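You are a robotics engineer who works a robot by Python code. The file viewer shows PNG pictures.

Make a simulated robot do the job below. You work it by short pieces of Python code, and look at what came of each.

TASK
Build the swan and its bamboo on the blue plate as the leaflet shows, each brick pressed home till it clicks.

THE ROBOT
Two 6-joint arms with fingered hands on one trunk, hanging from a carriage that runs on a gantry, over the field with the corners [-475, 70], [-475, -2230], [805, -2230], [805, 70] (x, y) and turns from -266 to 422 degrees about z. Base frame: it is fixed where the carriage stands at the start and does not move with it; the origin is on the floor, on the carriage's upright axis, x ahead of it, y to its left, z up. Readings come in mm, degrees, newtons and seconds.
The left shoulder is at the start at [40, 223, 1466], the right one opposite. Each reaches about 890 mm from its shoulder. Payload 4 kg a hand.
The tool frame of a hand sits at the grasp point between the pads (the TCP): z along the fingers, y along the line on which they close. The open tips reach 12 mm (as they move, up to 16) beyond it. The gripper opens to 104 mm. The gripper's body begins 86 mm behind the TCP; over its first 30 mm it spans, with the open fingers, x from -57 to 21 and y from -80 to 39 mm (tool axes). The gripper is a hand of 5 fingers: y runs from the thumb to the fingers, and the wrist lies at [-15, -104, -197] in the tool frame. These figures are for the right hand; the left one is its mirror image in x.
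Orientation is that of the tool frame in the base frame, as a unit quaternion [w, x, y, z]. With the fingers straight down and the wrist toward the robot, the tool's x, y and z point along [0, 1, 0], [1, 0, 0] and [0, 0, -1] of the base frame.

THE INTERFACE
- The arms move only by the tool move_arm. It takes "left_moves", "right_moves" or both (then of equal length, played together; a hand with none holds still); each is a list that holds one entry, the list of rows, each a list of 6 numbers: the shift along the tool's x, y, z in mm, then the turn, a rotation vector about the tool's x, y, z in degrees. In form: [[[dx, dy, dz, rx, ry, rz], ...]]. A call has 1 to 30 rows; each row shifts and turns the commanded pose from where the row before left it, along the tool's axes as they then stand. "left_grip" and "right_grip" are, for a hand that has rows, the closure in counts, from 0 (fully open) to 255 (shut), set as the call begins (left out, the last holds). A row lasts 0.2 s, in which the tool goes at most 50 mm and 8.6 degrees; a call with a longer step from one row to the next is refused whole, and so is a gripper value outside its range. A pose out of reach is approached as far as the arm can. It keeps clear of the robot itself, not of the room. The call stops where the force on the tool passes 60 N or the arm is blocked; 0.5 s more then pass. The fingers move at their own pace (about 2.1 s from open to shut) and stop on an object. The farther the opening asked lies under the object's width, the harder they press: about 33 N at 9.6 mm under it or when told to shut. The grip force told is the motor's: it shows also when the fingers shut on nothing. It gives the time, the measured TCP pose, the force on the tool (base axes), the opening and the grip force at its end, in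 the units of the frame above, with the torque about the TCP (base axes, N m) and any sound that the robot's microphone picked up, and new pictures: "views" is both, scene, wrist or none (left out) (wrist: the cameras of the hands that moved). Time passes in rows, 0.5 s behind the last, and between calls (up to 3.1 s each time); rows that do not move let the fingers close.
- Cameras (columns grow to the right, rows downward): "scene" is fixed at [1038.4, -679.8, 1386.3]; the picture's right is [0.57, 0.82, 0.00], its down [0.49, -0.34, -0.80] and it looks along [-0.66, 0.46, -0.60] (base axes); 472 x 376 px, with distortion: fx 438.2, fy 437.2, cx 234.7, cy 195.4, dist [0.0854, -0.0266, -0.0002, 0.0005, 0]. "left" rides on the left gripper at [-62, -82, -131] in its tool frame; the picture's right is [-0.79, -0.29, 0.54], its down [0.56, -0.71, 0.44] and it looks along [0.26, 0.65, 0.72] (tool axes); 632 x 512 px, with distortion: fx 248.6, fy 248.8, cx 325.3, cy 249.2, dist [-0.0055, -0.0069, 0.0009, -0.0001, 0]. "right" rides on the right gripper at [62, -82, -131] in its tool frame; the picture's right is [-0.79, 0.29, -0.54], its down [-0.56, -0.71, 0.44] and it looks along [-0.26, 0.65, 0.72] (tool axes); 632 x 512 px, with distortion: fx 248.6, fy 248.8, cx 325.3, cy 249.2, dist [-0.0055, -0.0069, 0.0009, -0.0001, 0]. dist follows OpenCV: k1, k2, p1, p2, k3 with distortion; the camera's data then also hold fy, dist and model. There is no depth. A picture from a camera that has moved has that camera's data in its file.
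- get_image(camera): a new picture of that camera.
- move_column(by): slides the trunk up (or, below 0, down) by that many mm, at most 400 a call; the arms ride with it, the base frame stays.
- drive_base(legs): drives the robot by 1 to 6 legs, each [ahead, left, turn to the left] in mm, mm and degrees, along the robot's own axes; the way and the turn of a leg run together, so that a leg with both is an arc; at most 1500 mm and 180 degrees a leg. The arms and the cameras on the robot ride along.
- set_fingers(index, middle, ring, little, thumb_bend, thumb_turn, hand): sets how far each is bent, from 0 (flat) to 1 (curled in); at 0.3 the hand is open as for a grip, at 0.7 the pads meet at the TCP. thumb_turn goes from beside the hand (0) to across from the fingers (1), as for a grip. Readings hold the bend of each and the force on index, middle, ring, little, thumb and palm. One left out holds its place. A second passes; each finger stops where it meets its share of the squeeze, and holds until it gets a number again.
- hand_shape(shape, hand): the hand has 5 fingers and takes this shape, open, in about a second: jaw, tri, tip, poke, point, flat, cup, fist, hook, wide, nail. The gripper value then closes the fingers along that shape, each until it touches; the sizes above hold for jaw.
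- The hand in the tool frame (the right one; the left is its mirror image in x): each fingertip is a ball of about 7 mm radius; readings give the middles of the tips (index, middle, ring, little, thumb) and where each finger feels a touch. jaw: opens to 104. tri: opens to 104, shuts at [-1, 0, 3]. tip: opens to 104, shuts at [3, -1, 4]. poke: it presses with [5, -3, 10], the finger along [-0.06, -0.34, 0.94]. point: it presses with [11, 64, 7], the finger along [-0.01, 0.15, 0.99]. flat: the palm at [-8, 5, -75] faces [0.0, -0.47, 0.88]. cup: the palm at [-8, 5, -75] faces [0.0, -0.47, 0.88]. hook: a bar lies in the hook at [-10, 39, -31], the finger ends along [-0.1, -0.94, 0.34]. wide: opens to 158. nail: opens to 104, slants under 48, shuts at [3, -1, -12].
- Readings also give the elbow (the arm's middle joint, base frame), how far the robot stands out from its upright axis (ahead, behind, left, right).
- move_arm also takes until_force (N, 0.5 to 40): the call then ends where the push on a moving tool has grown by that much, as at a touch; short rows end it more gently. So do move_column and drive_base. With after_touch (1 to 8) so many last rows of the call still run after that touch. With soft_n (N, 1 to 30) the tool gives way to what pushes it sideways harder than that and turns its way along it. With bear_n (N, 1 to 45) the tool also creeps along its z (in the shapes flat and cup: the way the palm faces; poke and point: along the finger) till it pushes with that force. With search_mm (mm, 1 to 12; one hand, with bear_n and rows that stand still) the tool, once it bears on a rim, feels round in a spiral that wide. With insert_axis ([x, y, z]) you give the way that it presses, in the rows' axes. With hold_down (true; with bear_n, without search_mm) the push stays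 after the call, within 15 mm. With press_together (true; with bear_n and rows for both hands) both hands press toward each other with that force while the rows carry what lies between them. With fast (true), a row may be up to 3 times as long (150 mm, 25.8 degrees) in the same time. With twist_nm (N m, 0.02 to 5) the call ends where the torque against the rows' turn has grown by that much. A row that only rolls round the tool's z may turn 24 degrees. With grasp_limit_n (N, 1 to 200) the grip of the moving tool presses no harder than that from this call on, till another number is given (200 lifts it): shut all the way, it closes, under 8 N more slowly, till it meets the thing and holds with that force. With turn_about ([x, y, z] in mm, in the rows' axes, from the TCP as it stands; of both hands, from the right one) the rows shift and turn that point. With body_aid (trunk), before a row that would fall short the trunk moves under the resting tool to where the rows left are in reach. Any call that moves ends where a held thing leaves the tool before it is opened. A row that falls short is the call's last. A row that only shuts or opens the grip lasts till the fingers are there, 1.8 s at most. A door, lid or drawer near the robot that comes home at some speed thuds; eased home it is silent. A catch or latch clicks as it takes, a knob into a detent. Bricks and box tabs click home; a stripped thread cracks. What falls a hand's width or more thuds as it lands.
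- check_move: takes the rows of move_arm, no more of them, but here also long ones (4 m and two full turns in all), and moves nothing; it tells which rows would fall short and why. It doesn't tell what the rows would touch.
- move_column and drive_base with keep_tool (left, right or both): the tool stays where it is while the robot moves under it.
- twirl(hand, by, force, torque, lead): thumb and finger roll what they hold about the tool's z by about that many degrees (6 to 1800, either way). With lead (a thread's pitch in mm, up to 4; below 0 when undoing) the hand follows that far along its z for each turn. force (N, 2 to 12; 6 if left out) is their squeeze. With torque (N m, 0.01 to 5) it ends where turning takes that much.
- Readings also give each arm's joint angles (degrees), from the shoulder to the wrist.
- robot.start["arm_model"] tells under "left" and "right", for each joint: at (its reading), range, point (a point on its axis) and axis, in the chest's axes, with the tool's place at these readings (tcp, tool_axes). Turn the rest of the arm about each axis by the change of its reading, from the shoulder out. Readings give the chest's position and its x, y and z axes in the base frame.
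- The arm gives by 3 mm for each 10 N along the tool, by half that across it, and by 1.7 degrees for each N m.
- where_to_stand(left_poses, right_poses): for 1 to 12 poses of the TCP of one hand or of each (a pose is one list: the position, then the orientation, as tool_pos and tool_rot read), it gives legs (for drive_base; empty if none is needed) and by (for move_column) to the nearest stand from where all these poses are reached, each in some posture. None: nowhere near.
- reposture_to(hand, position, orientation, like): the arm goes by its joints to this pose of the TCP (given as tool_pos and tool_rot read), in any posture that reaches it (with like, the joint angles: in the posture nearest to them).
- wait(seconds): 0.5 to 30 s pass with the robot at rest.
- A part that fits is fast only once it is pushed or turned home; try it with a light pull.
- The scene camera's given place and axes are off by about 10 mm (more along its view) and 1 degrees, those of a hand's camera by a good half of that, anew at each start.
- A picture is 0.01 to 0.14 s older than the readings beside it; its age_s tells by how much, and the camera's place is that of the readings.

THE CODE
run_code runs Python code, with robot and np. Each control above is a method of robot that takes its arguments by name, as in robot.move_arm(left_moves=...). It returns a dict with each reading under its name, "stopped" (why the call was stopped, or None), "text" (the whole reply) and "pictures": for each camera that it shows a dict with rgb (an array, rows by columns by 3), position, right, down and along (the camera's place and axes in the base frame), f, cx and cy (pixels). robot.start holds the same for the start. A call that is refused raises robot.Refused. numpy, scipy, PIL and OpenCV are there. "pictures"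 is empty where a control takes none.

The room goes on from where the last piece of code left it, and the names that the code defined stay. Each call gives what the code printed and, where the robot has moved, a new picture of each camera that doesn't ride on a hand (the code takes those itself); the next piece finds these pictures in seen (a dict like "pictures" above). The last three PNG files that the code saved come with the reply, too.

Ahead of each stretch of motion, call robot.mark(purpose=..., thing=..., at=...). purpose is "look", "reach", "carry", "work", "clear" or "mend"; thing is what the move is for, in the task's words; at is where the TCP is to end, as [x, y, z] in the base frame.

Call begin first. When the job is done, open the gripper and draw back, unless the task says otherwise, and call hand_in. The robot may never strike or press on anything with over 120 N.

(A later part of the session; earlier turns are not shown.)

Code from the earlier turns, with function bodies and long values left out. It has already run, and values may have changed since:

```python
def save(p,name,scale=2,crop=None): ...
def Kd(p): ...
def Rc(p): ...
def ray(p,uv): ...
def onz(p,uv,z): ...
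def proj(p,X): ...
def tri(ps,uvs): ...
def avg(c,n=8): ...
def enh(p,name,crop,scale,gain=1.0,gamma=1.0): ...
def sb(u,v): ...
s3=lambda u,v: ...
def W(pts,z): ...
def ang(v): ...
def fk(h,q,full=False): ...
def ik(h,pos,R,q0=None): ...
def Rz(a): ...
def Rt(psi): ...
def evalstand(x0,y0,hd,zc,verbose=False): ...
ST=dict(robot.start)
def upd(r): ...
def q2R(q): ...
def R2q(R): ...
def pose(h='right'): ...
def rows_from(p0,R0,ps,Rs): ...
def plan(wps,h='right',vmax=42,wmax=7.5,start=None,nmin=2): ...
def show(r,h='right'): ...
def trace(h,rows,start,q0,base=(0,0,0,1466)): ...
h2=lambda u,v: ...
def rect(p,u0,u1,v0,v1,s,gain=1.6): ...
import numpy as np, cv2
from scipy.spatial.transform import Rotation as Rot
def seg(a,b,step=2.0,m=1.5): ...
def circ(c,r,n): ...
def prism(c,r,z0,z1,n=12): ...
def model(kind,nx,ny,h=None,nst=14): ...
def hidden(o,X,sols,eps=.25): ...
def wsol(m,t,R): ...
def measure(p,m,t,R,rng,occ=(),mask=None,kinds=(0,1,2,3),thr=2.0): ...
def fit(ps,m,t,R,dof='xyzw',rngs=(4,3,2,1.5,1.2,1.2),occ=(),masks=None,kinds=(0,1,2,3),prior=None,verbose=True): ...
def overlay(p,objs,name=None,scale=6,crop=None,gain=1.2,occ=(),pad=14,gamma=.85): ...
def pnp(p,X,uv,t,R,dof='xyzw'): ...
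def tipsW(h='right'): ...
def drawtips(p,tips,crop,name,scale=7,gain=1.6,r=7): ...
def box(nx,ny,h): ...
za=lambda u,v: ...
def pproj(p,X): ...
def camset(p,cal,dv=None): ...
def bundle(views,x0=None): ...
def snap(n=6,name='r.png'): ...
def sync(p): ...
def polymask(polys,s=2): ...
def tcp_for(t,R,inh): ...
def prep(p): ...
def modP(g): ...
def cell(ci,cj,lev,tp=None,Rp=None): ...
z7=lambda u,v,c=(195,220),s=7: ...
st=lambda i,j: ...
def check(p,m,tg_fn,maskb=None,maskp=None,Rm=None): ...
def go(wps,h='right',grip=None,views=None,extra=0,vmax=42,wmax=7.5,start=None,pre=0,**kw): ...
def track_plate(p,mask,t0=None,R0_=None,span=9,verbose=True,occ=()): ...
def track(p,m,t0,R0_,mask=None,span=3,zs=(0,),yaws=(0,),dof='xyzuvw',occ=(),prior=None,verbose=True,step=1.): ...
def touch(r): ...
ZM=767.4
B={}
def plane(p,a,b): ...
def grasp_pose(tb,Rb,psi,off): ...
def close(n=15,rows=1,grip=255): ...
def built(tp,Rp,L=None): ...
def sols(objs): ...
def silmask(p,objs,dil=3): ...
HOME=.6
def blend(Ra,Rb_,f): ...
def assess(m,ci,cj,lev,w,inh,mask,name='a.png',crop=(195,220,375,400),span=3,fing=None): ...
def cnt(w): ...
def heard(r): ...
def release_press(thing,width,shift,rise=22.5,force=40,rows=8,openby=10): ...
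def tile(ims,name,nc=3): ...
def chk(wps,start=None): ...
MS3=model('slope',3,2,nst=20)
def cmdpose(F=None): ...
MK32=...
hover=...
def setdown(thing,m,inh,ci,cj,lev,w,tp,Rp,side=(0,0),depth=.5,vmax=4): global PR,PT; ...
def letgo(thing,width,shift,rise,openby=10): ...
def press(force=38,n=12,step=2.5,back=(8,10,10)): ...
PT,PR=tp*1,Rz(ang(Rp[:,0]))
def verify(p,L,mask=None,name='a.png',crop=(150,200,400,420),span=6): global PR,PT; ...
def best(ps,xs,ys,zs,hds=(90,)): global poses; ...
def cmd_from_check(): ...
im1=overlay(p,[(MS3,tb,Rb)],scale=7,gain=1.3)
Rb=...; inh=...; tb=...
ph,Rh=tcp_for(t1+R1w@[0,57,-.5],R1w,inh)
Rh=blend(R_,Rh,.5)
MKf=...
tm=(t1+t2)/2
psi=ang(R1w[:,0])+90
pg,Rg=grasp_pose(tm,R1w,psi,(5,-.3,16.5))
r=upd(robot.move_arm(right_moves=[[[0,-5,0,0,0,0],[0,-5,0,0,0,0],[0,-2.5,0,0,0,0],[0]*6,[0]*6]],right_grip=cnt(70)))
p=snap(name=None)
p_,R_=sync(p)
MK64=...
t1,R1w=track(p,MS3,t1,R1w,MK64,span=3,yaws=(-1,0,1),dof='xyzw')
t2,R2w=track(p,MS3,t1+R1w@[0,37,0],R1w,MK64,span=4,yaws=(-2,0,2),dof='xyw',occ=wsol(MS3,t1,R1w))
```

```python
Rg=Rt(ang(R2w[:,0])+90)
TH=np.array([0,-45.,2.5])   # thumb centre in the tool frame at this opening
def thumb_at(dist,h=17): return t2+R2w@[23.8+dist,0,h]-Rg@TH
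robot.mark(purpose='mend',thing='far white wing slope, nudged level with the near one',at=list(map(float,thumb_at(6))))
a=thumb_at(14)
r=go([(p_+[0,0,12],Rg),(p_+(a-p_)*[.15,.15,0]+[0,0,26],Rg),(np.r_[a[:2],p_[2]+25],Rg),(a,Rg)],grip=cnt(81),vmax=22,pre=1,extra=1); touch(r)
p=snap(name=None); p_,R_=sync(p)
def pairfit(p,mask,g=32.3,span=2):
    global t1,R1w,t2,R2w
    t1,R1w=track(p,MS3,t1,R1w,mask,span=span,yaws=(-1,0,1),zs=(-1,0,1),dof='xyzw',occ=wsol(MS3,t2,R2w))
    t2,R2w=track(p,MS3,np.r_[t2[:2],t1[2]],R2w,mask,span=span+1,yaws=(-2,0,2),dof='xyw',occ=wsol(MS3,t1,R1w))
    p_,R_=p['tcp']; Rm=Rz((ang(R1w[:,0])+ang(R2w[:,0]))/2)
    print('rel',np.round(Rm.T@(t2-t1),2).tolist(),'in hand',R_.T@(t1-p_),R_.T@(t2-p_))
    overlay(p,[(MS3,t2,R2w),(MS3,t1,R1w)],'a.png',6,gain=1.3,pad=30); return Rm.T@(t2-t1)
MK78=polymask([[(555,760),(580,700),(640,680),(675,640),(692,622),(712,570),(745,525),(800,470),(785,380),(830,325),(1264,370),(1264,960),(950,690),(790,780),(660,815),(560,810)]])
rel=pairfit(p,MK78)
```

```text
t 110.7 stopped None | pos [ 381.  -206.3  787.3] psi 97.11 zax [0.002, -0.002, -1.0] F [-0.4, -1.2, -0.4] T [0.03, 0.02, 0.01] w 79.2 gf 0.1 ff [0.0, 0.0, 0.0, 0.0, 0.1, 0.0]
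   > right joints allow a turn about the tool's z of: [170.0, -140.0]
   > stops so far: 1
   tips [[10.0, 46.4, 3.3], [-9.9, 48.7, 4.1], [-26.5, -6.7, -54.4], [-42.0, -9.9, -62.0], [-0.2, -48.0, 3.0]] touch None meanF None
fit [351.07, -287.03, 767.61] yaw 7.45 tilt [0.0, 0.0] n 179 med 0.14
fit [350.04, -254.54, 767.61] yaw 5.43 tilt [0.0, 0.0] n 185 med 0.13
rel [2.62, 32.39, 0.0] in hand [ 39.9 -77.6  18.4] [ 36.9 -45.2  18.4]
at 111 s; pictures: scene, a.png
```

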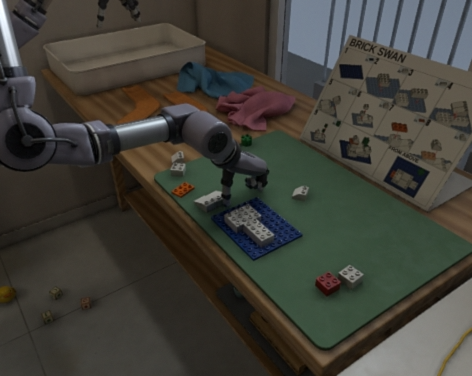

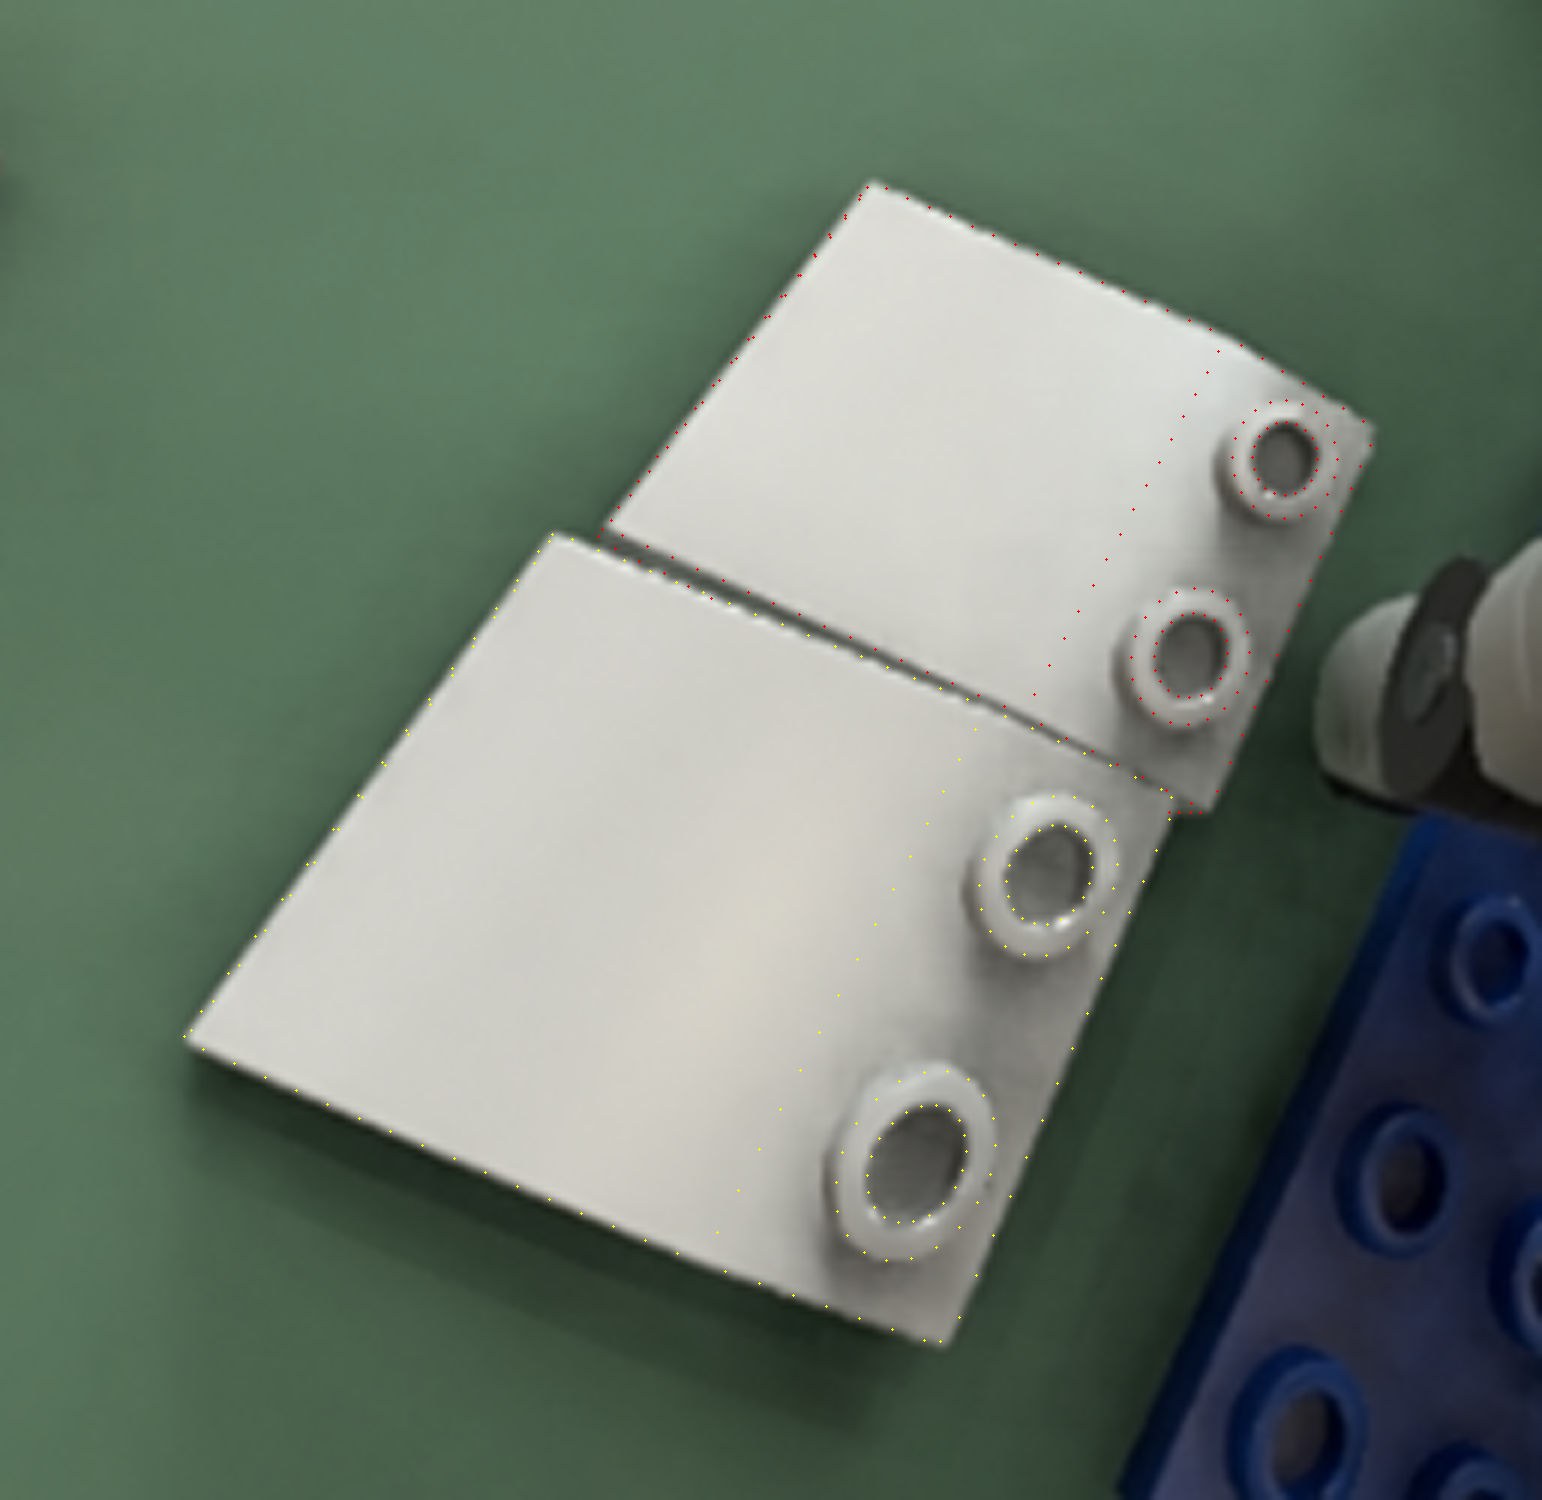

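```python
r=upd(robot.move_arm(right_moves=[[[1.5,3,0,0,0,0],[2,1,0,0,0,0],[1.2,0,0,0,0,0],[.8,0,0,0,0,0],[0]*6]])); show(r)
p=snap(name=None); p_,R_=sync(p); rel=pairfit(p,MK78)
```

```text
t 111.8 stopped None | pos [ 371.8 -203.1  786.9] psi 97.11 zax [0.002, -0.002, -1.0] F [0.8, -0.1, 0.4] T [-0.02, 0.02, -0.03] w 79.2 gf 0.0 ff [0.0, 0.0, 0.0, 0.0, 0.0, 0.0]
   > right joints allow a turn about the tool's z of: [180.0, -140.0]
   > stops so far: 1
fit [351.36, -287.96, 766.68] yaw 7.55 tilt [0.0, 0.0] n 177 med 0.12
fit [350.27, -255.39, 766.68] yaw 5.55 tilt [0.0, 0.0] n 176 med 0.13
rel [2.63, 32.49, 0.0] in hand [ 34.  -81.1  19.3] [ 31.1 -48.7  19.2]
at 112 s; pictures: scene, a.png
```

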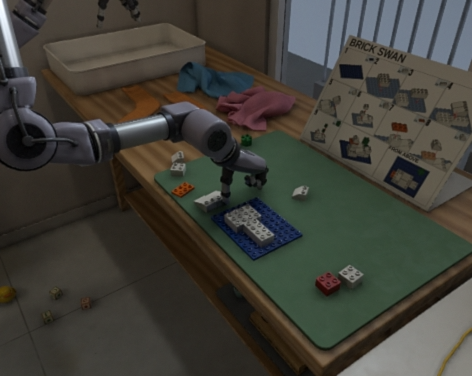

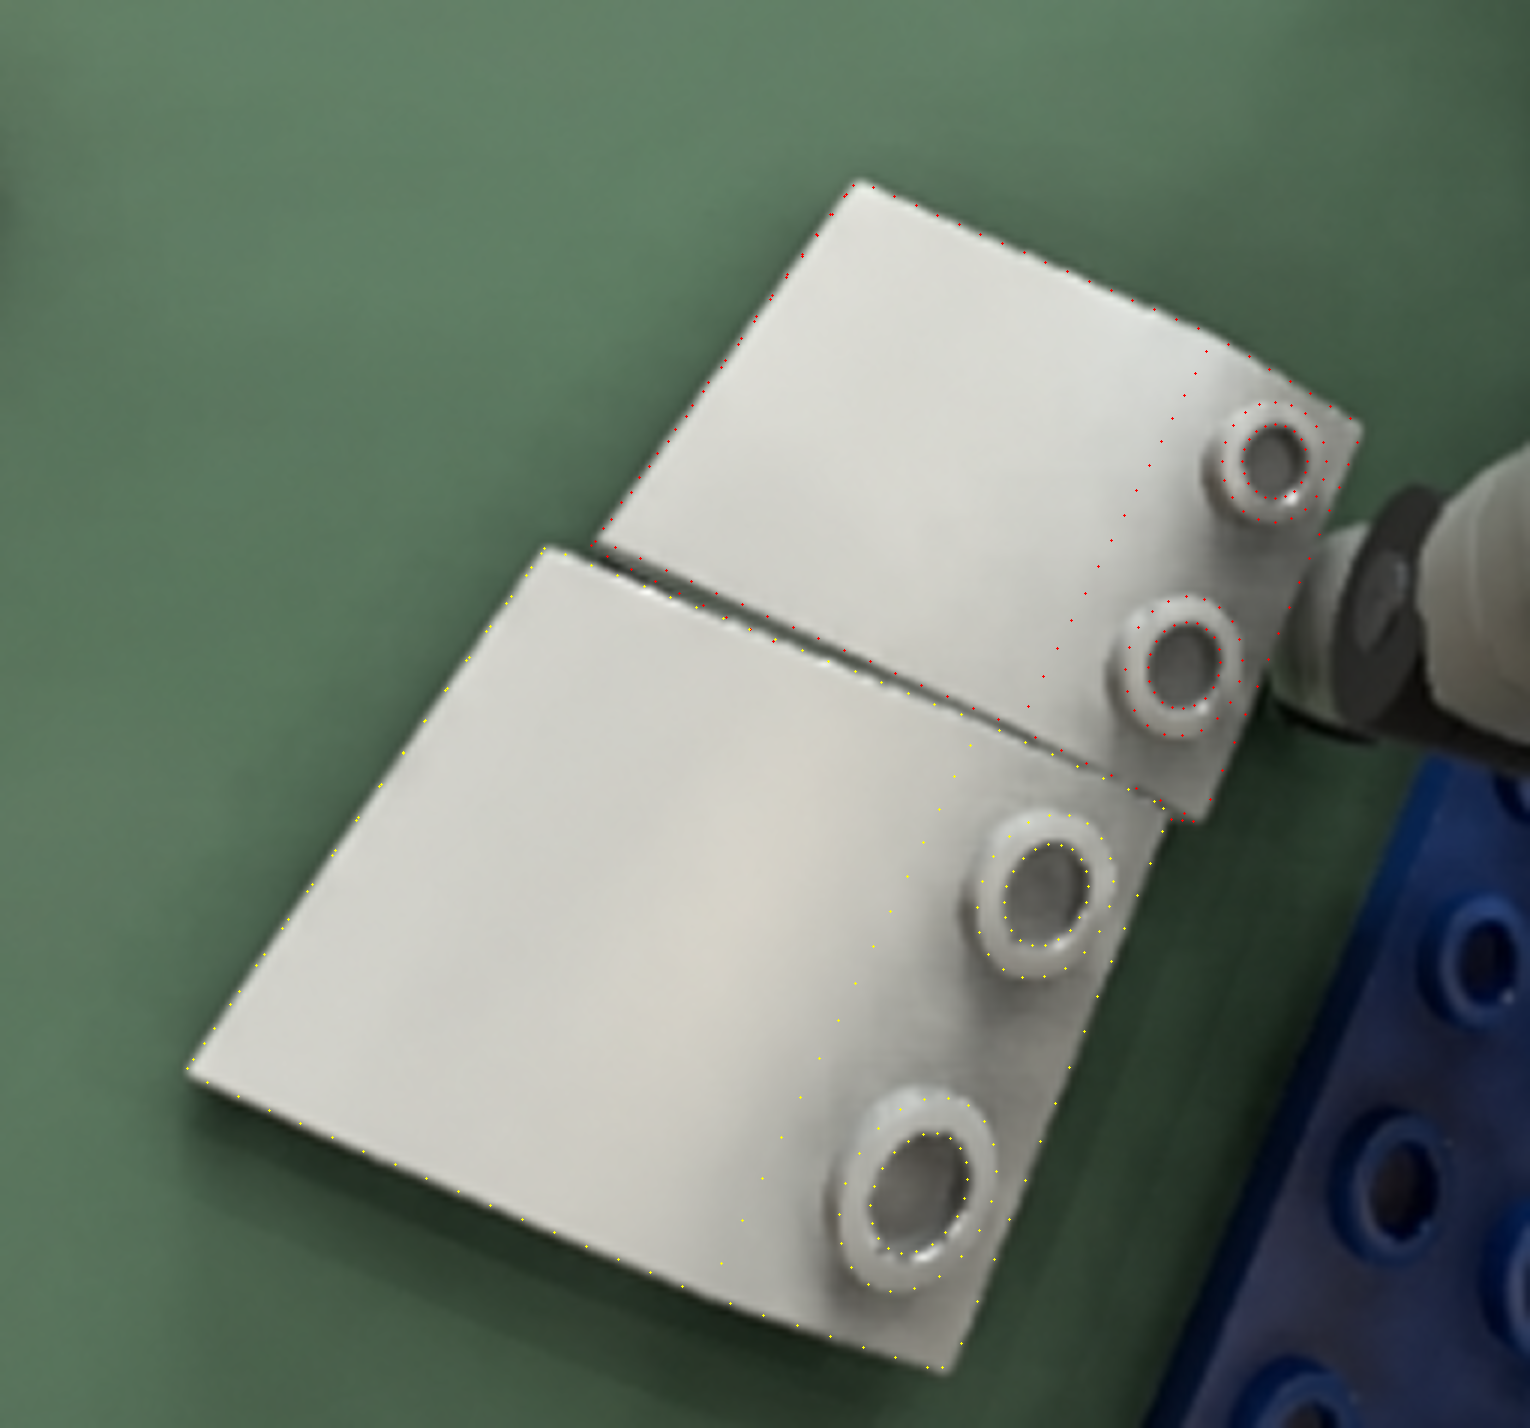

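```python
for it in range(3):
    if rel[0]<.45: break
    d=rel[0]-.1
    r=upd(robot.move_arm(right_moves=[[[d/3,0,0,0,0,0]]*3+[[0]*6]])); show(r)
    p=snap(name=None); p_,R_=sync(p); t2=t2+R2w@[-d/2,0,0]; rel=pairfit(p,MK78)
```

```text
t 112.9 stopped None | pos [ 370.4 -202.1  788.4] psi 97.11 zax [0.002, -0.002, -1.0] F [-0.3, -0.1, 0.3] T [-0.02, -0.02, -0.01] w 79.2 gf 0.1 ff [0.0, 0.0, 0.0, 0.0, 0.2, 0.0]
   > right joints allow a turn about the tool's z of: [170.0, -140.0]
   > stops so far: 1
fit [350.57, -287.65, 766.56] yaw 7.54 tilt [0.0, 0.0] n 177 med 0.13
fit [347.59, -255.14, 766.56] yaw 6.12 tilt [0.0, 0.0] n 179 med 0.13
rel [0.91, 32.64, 0.0] in hand [ 31.7 -81.8  19.3] [ 30.6 -49.2  19.2]
t 113.8 stopped None | pos [ 370.4 -202.1  788.4] psi 97.11 zax [0.002, -0.002, -1.0] F [0.7, -0.2, -1.5] T [0.0, -0.04, 0.03] w 79.2 gf 0.0 ff [0.1, 0.1, 0.0, 0.0, 0.1, 0.0]
   > right joints allow a turn about the tool's z of: [170.0, -140.0]
   > stops so far: 1
fit [350.58, -287.62, 766.63] yaw 7.51 tilt [0.0, 0.0] n 172 med 0.13
fit [347.53, -255.09, 766.63] yaw 6.16 tilt [0.0, 0.0] n 180 med 0.13
rel [0.85, 32.65, 0.0] in hand [ 31.7 -81.9  19.2] [ 30.7 -49.2  19.1]
t 114.7 stopped None | pos [ 369.6 -202.9  786.6] psi 97.11 zax [0.002, -0.002, -1.0] F [-0.5, 0.4, -0.6] T [0.02, 0.02, -0.01] w 79.2 gf 0.0 ff [0.0, 0.1, 0.0, 0.1, 0.1, 0.0]
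   > right joints allow a turn about the tool's z of: [170.0, -140.0]
   > stops so far: 1
fit [350.14, -287.14, 767.53] yaw 7.52 tilt [0.0, 0.0] n 174 med 0.13
fit [345.76, -254.82, 767.53] yaw 6.37 tilt [0.0, 0.0] n 177 med 0.13
rel [-0.43, 32.61, 0.0] in hand [ 30.3 -81.8  19.2] [ 30.6 -49.1  19.2]
at 115 s; pictures: scene, a.png
```

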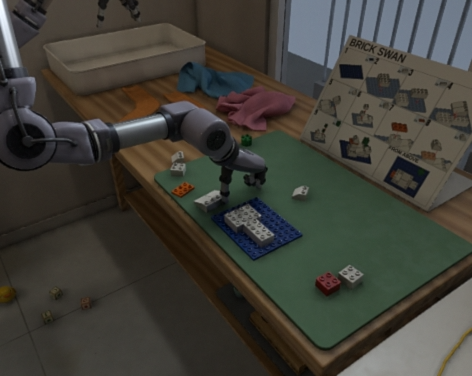

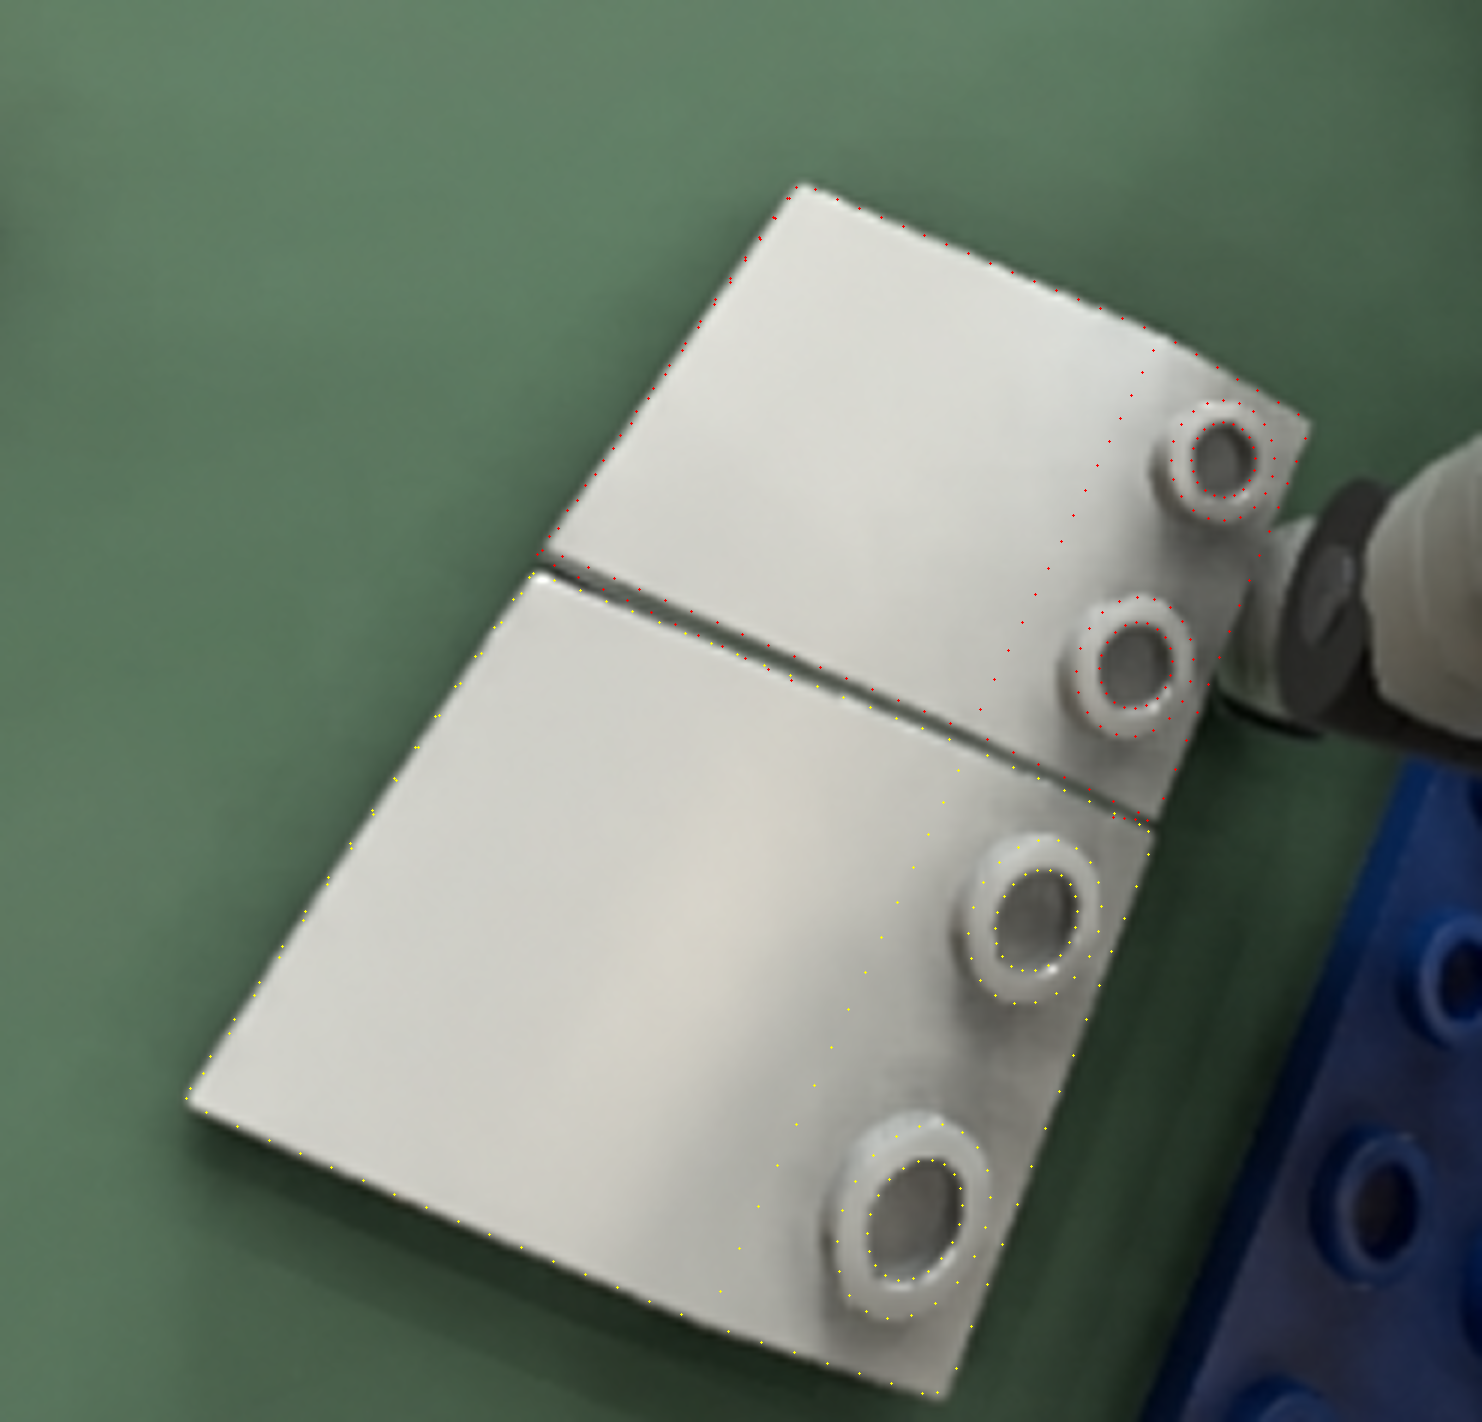

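```python
tm=(t1+t2)/2; Rm=Rz((ang(R1w[:,0])+ang(R2w[:,0]))/2)
pg,Rg=grasp_pose(tm,Rm,ang(Rm[:,0])+90,(5,.5,16.5))
robot.mark(purpose='reach',thing='both white wing slopes',at=list(map(float,pg)))
r=go([(p_+R_@[-3,0,-5],Rg),(p_+R_@[-2,-4,-24],Rg),(np.r_[pg[:2],p_[2]+25],Rg),(pg+[0,0,14],Rg),(pg,Rg)],grip=cnt(81),vmax=20,extra=1)
p=snap(name=None); p_,R_=sync(p); rel=pairfit(p,MK78)
dd=R_.T@((t1+t2)/2-p_); print(dd)
if abs(dd[1]-.5)<3.5 and abs(rel[0])<.9:
    r=close(20)
    p=snap(name=None); p_,R_=sync(p); rel=pairfit(p,MK64,span=3)
```

```text
t 117.0 stopped None | pos [ 352.2 -271.3  785.2] psi 96.99 zax [-0.004, 0.004, -1.0] F [0.5, 0.2, -0.6] T [0.01, -0.01, 0.0] w 79.2 gf 0.1 ff [0.0, 0.1, 0.0, 0.0, 0.0, 0.1]
   > right joints allow a turn about the tool's z of: [150.0, -120.0]
   > stops so far: 1
fit [352.27, -287.52, 766.83] yaw 7.55 tilt [0.0, 0.0] n 109 med 0.12
fit [347.88, -254.99, 766.83] yaw 6.46 tilt [0.0, 0.0] n 161 med 0.13
rel [-0.39, 32.82, 0.0] in hand [  4.7 -15.6  17. ] [ 5.1 17.2 17.1]
[ 4.9  0.8 17.1]
t 122.2 stopped None | pos [ 352.2 -271.4  785.3] psi 97.0 zax [-0.002, 0.002, -1.0] F [0.2, 0.4, 0.4] T [-0.02, -0.06, -0.01] w 55.2 gf 20.2 ff [9.8, 9.7, 0.0, 0.0, 19.5, 0.0]
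   > right joints allow a turn about the tool's z of: [150.0, -120.0]
   > stops so far: 1
   tips [[9.5, 34.2, 4.5], [-9.6, 33.7, 4.2], [-26.6, -5.3, -65.2], [-43.3, -7.6, -71.1], [0.2, -37.8, 3.1]] touch [[8.7, 30.6, 4.5], [-10.2, 30.8, 4.9], None, None, [-0.4, -32.9, 3.7]] meanF [-0.12, 0.09, 0.09]
fit [353.08, -287.74, 765.73] yaw 7.90 tilt [0.0, 0.0] n 98 med 0.12
fit [348.87, -256.16, 765.73] yaw 8.71 tilt [0.0, 0.0] n 147 med 0.28
rel [0.4, 31.85, 0.0] in hand [  4.  -15.7  18.2] [ 4.3 16.2 18.3]
at 126 s; pictures: scene, a.png
```

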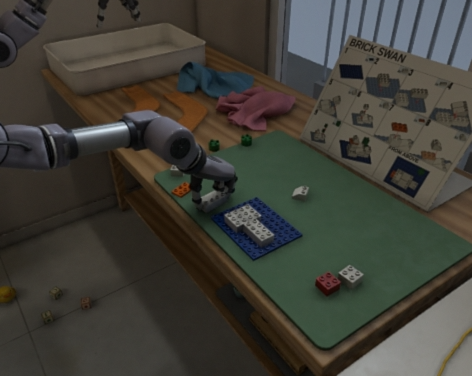

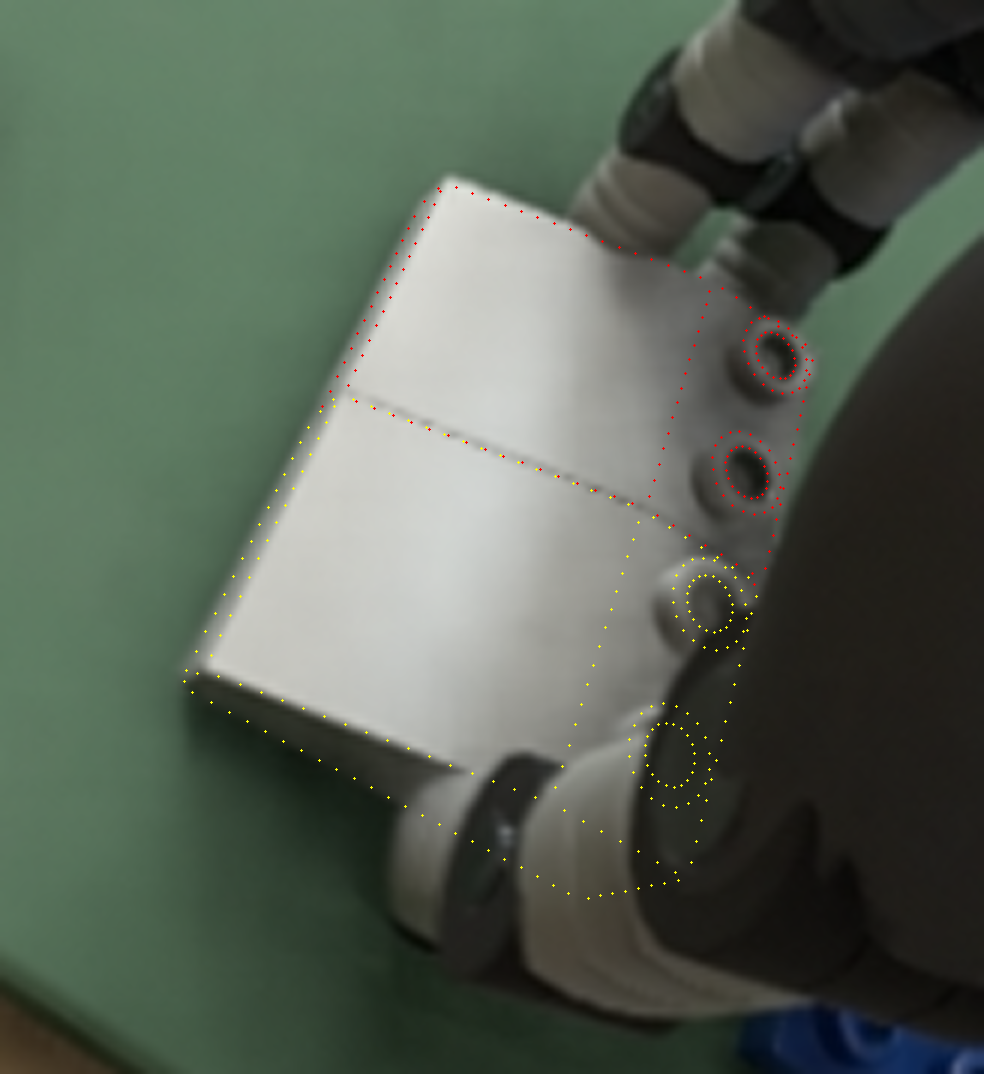

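```python
def union(parts):
    return dict(P=np.concatenate([m['P']+t for m,t in parts]),T=np.concatenate([m['T'] for m,t in parts]),K=np.concatenate([m['K'] for m,t in parts]),sol=[s for m,t in parts for s in wsol(m,np.array(t,float),np.eye(3))])
MP=union([(MS3,np.array([0,-15.9,0])),(MS3,np.array([0,15.9,0]))])
tb,Rb=track(p,MP,(t1+t2)/2+[0,0,1],Rz(8),MK64,span=2,zs=(0,1))
inh=(R_.T@(tb-p_),R_.T@Rb); print('in hand',inh[0])
tg=cell(5,2.5,19.2+HOME); ph,Rh=tcp_for(tg+[0,0,12],PR,inh); Rh=Rt(ang(Rh[:,1]))
robot.mark(purpose='carry',thing='both white wing slopes',at=list(map(float,ph-[0,0,12])))
r=go([(p_+[0,0,12],R_)],vmax=6); touch(r)
p=snap(name=None); p_,R_=sync(p)
tb,Rb=track(p,MP,p_+R_@inh[0],R_@inh[1],MK64,span=2,zs=(-1,0,1))
inh2=(R_.T@(tb-p_),R_.T@Rb); print('in hand',inh2[0]); overlay(p,[(MP,tb,Rb)],'b.png',7,gain=1.3)
if np.linalg.norm(inh2[0]-inh[0])<1.8 and abs(ST['right_width']-55.2)<2:
    inh=inh2
    r=go([(np.r_[p_[:2]+[22,2],ph[2]+4],Rt(95.5)),(ph+[-30,0,9],Rh),(ph,Rh)],extra=2,vmax=32); touch(r)
    p=snap()
    FING64=polymask([[(630,505),(655,460),(690,420),(790,350),(800,470),(712,550),(680,535)]])
    inh,tp,Rp,tb,Rb=hover(p,MP,inh,MK64,5,2.5,19.2,0,fing=FING64)
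```

```text
fit [350.73, -272.38, 766.76] yaw 8.11 tilt [0.0, -1.0] n 242 med 0.13
in hand [ 4.5 -0.2 17.2]
t 126.9 stopped None | pos [ 352.4 -271.3  797.1] psi 97.0 zax [-0.002, 0.004, -1.0] F [-0.8, 0.3, 0.0] T [0.01, 0.03, 0.0] w 55.2 gf 20.1 ff [10.0, 9.4, 0.0, 0.0, 19.5, 0.0]
   > right joints allow a turn about the tool's z of: [150.0, -120.0]
   > stops so far: 1
   tips [[9.5, 34.2, 4.5], [-9.6, 33.7, 4.2], [-26.6, -5.3, -65.2], [-43.3, -7.6, -71.1], [0.2, -37.8, 3.1]] touch [[8.4, 29.2, 4.5], [-9.3, 29.3, 4.1], None, None, [-0.1, -33.1, 3.3]] meanF None
fit [348.59, -272.25, 777.83] yaw 7.51 tilt [0.5, -0.3] n 257 med 0.14
in hand [ 4.9 -0.3 17. ]
t 133.0 stopped None | pos [ 491.1 -255.4  824.7] psi 88.74 zax [0.004, -0.0, -1.0] F [0.2, 0.4, 0.2] T [0.01, -0.03, 0.01] w 55.1 gf 19.8 ff [9.7, 9.5, 0.0, 0.1, 19.4, 0.1]
   > right joints allow a turn about the tool's z of: [140.0, -130.0]
   > stops so far: 1
   tips [[9.5, 34.2, 4.5], [-9.6, 33.7, 4.2], [-26.6, -5.3, -65.2], [-43.3, -7.6, -71.1], [0.2, -37.8, 3.1]] touch [[8.6, 29.5, 3.8], [-8.7, 30.0, 3.4], None, None, [0.1, -32.9, 2.5]] meanF [0.46, 0.41, -0.26]
fit [485.49, -256.65, 807.11] yaw -0.61 tilt [0.1, -0.5] n 253 med 0.22
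in hand [ 4.8 -0.4 17. ]
fit [477.13, -240.55, 768.73] yaw -0.06 tilt [-0.0, -0.3] n 849 med 0.17
held - home [ 0.4  0.1 12.8] rot [ 0.2  0.1 -0.5]
at 136 s; pictures: scene, b.png, r.png, a.png
```

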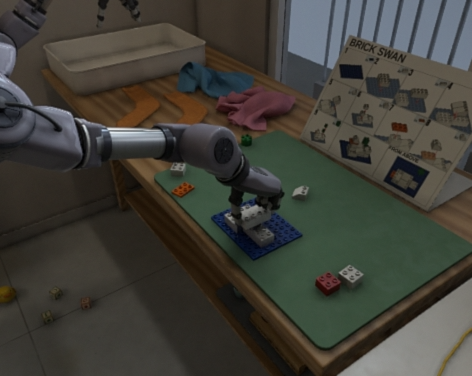

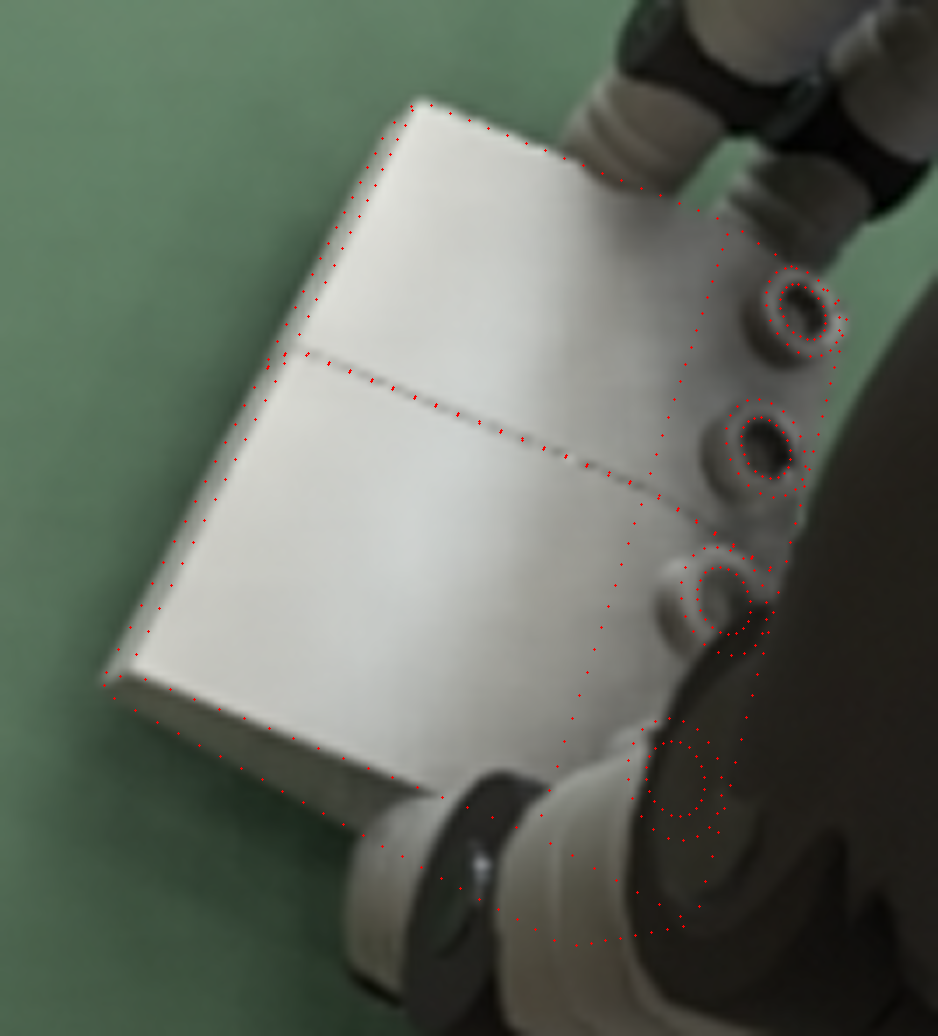

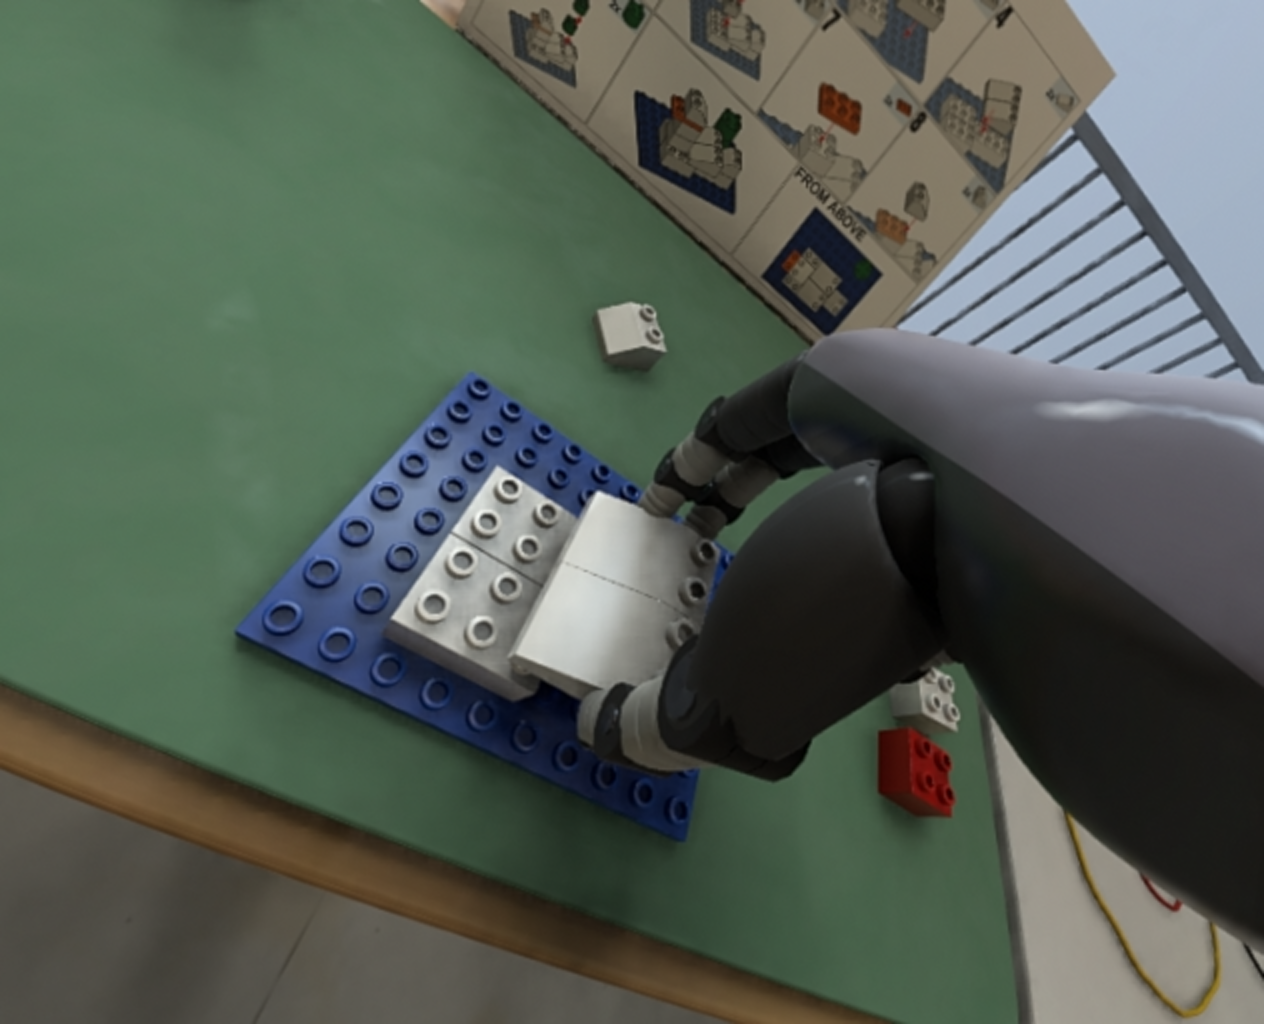

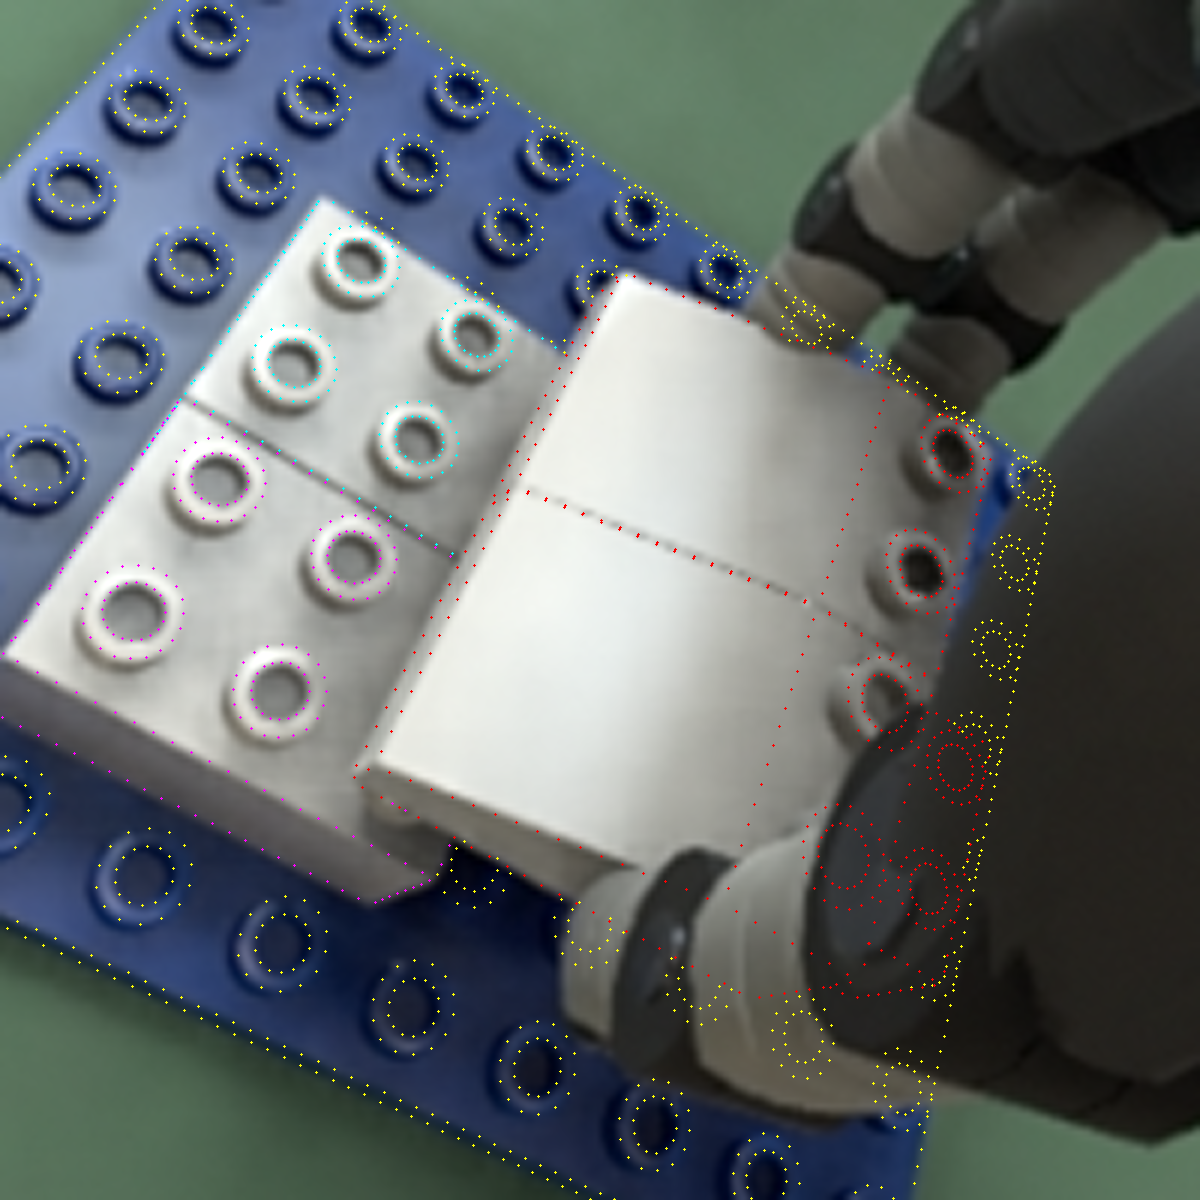

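```python
r=setdown('both white wing slopes',MP,inh,5,2.5,19.2,0,tp,Rp,depth=.8)
p,tp,Rp,tb,Rb,d,e=assess(MP,5,2.5,19.2,0,inh,MK64,fing=FING64)
```

```text
t 138.0 stopped None | pos [ 490.4 -254.8  813.3] psi 89.2 zax [-0.0, -0.006, -1.0] F [-0.7, -2.9, 7.7] T [-0.05, 0.0, -0.02] w 55.2 gf 19.9 ff [9.3, 8.5, 0.1, 0.0, 20.8, 0.0]
   > right joints allow a turn about the tool's z of: [150.0, -130.0]
   > stops so far: 1
   tips [[9.5, 34.2, 4.5], [-9.6, 33.7, 4.2], [-26.6, -5.3, -65.2], [-43.3, -7.6, -71.1], [0.2, -37.8, 3.1]] touch [[8.4, 29.2, 4.0], [-9.8, 29.3, 3.7], None, None, [0.1, -34.0, 3.1]] meanF None
fit [485.73, -257.16, 794.51] yaw -0.24 tilt [0.8, -0.2] n 244 med 0.13
fit [477.54, -241.38, 766.18] yaw -0.29 tilt [-0.0, -0.1] n 826 med 0.13
brick - home [0.3 0.3 2.7] rot [0.  0.8 0. ] in hand [ 4.9 -0.8 16.5]
at 141 s; pictures: scene, a.png
```

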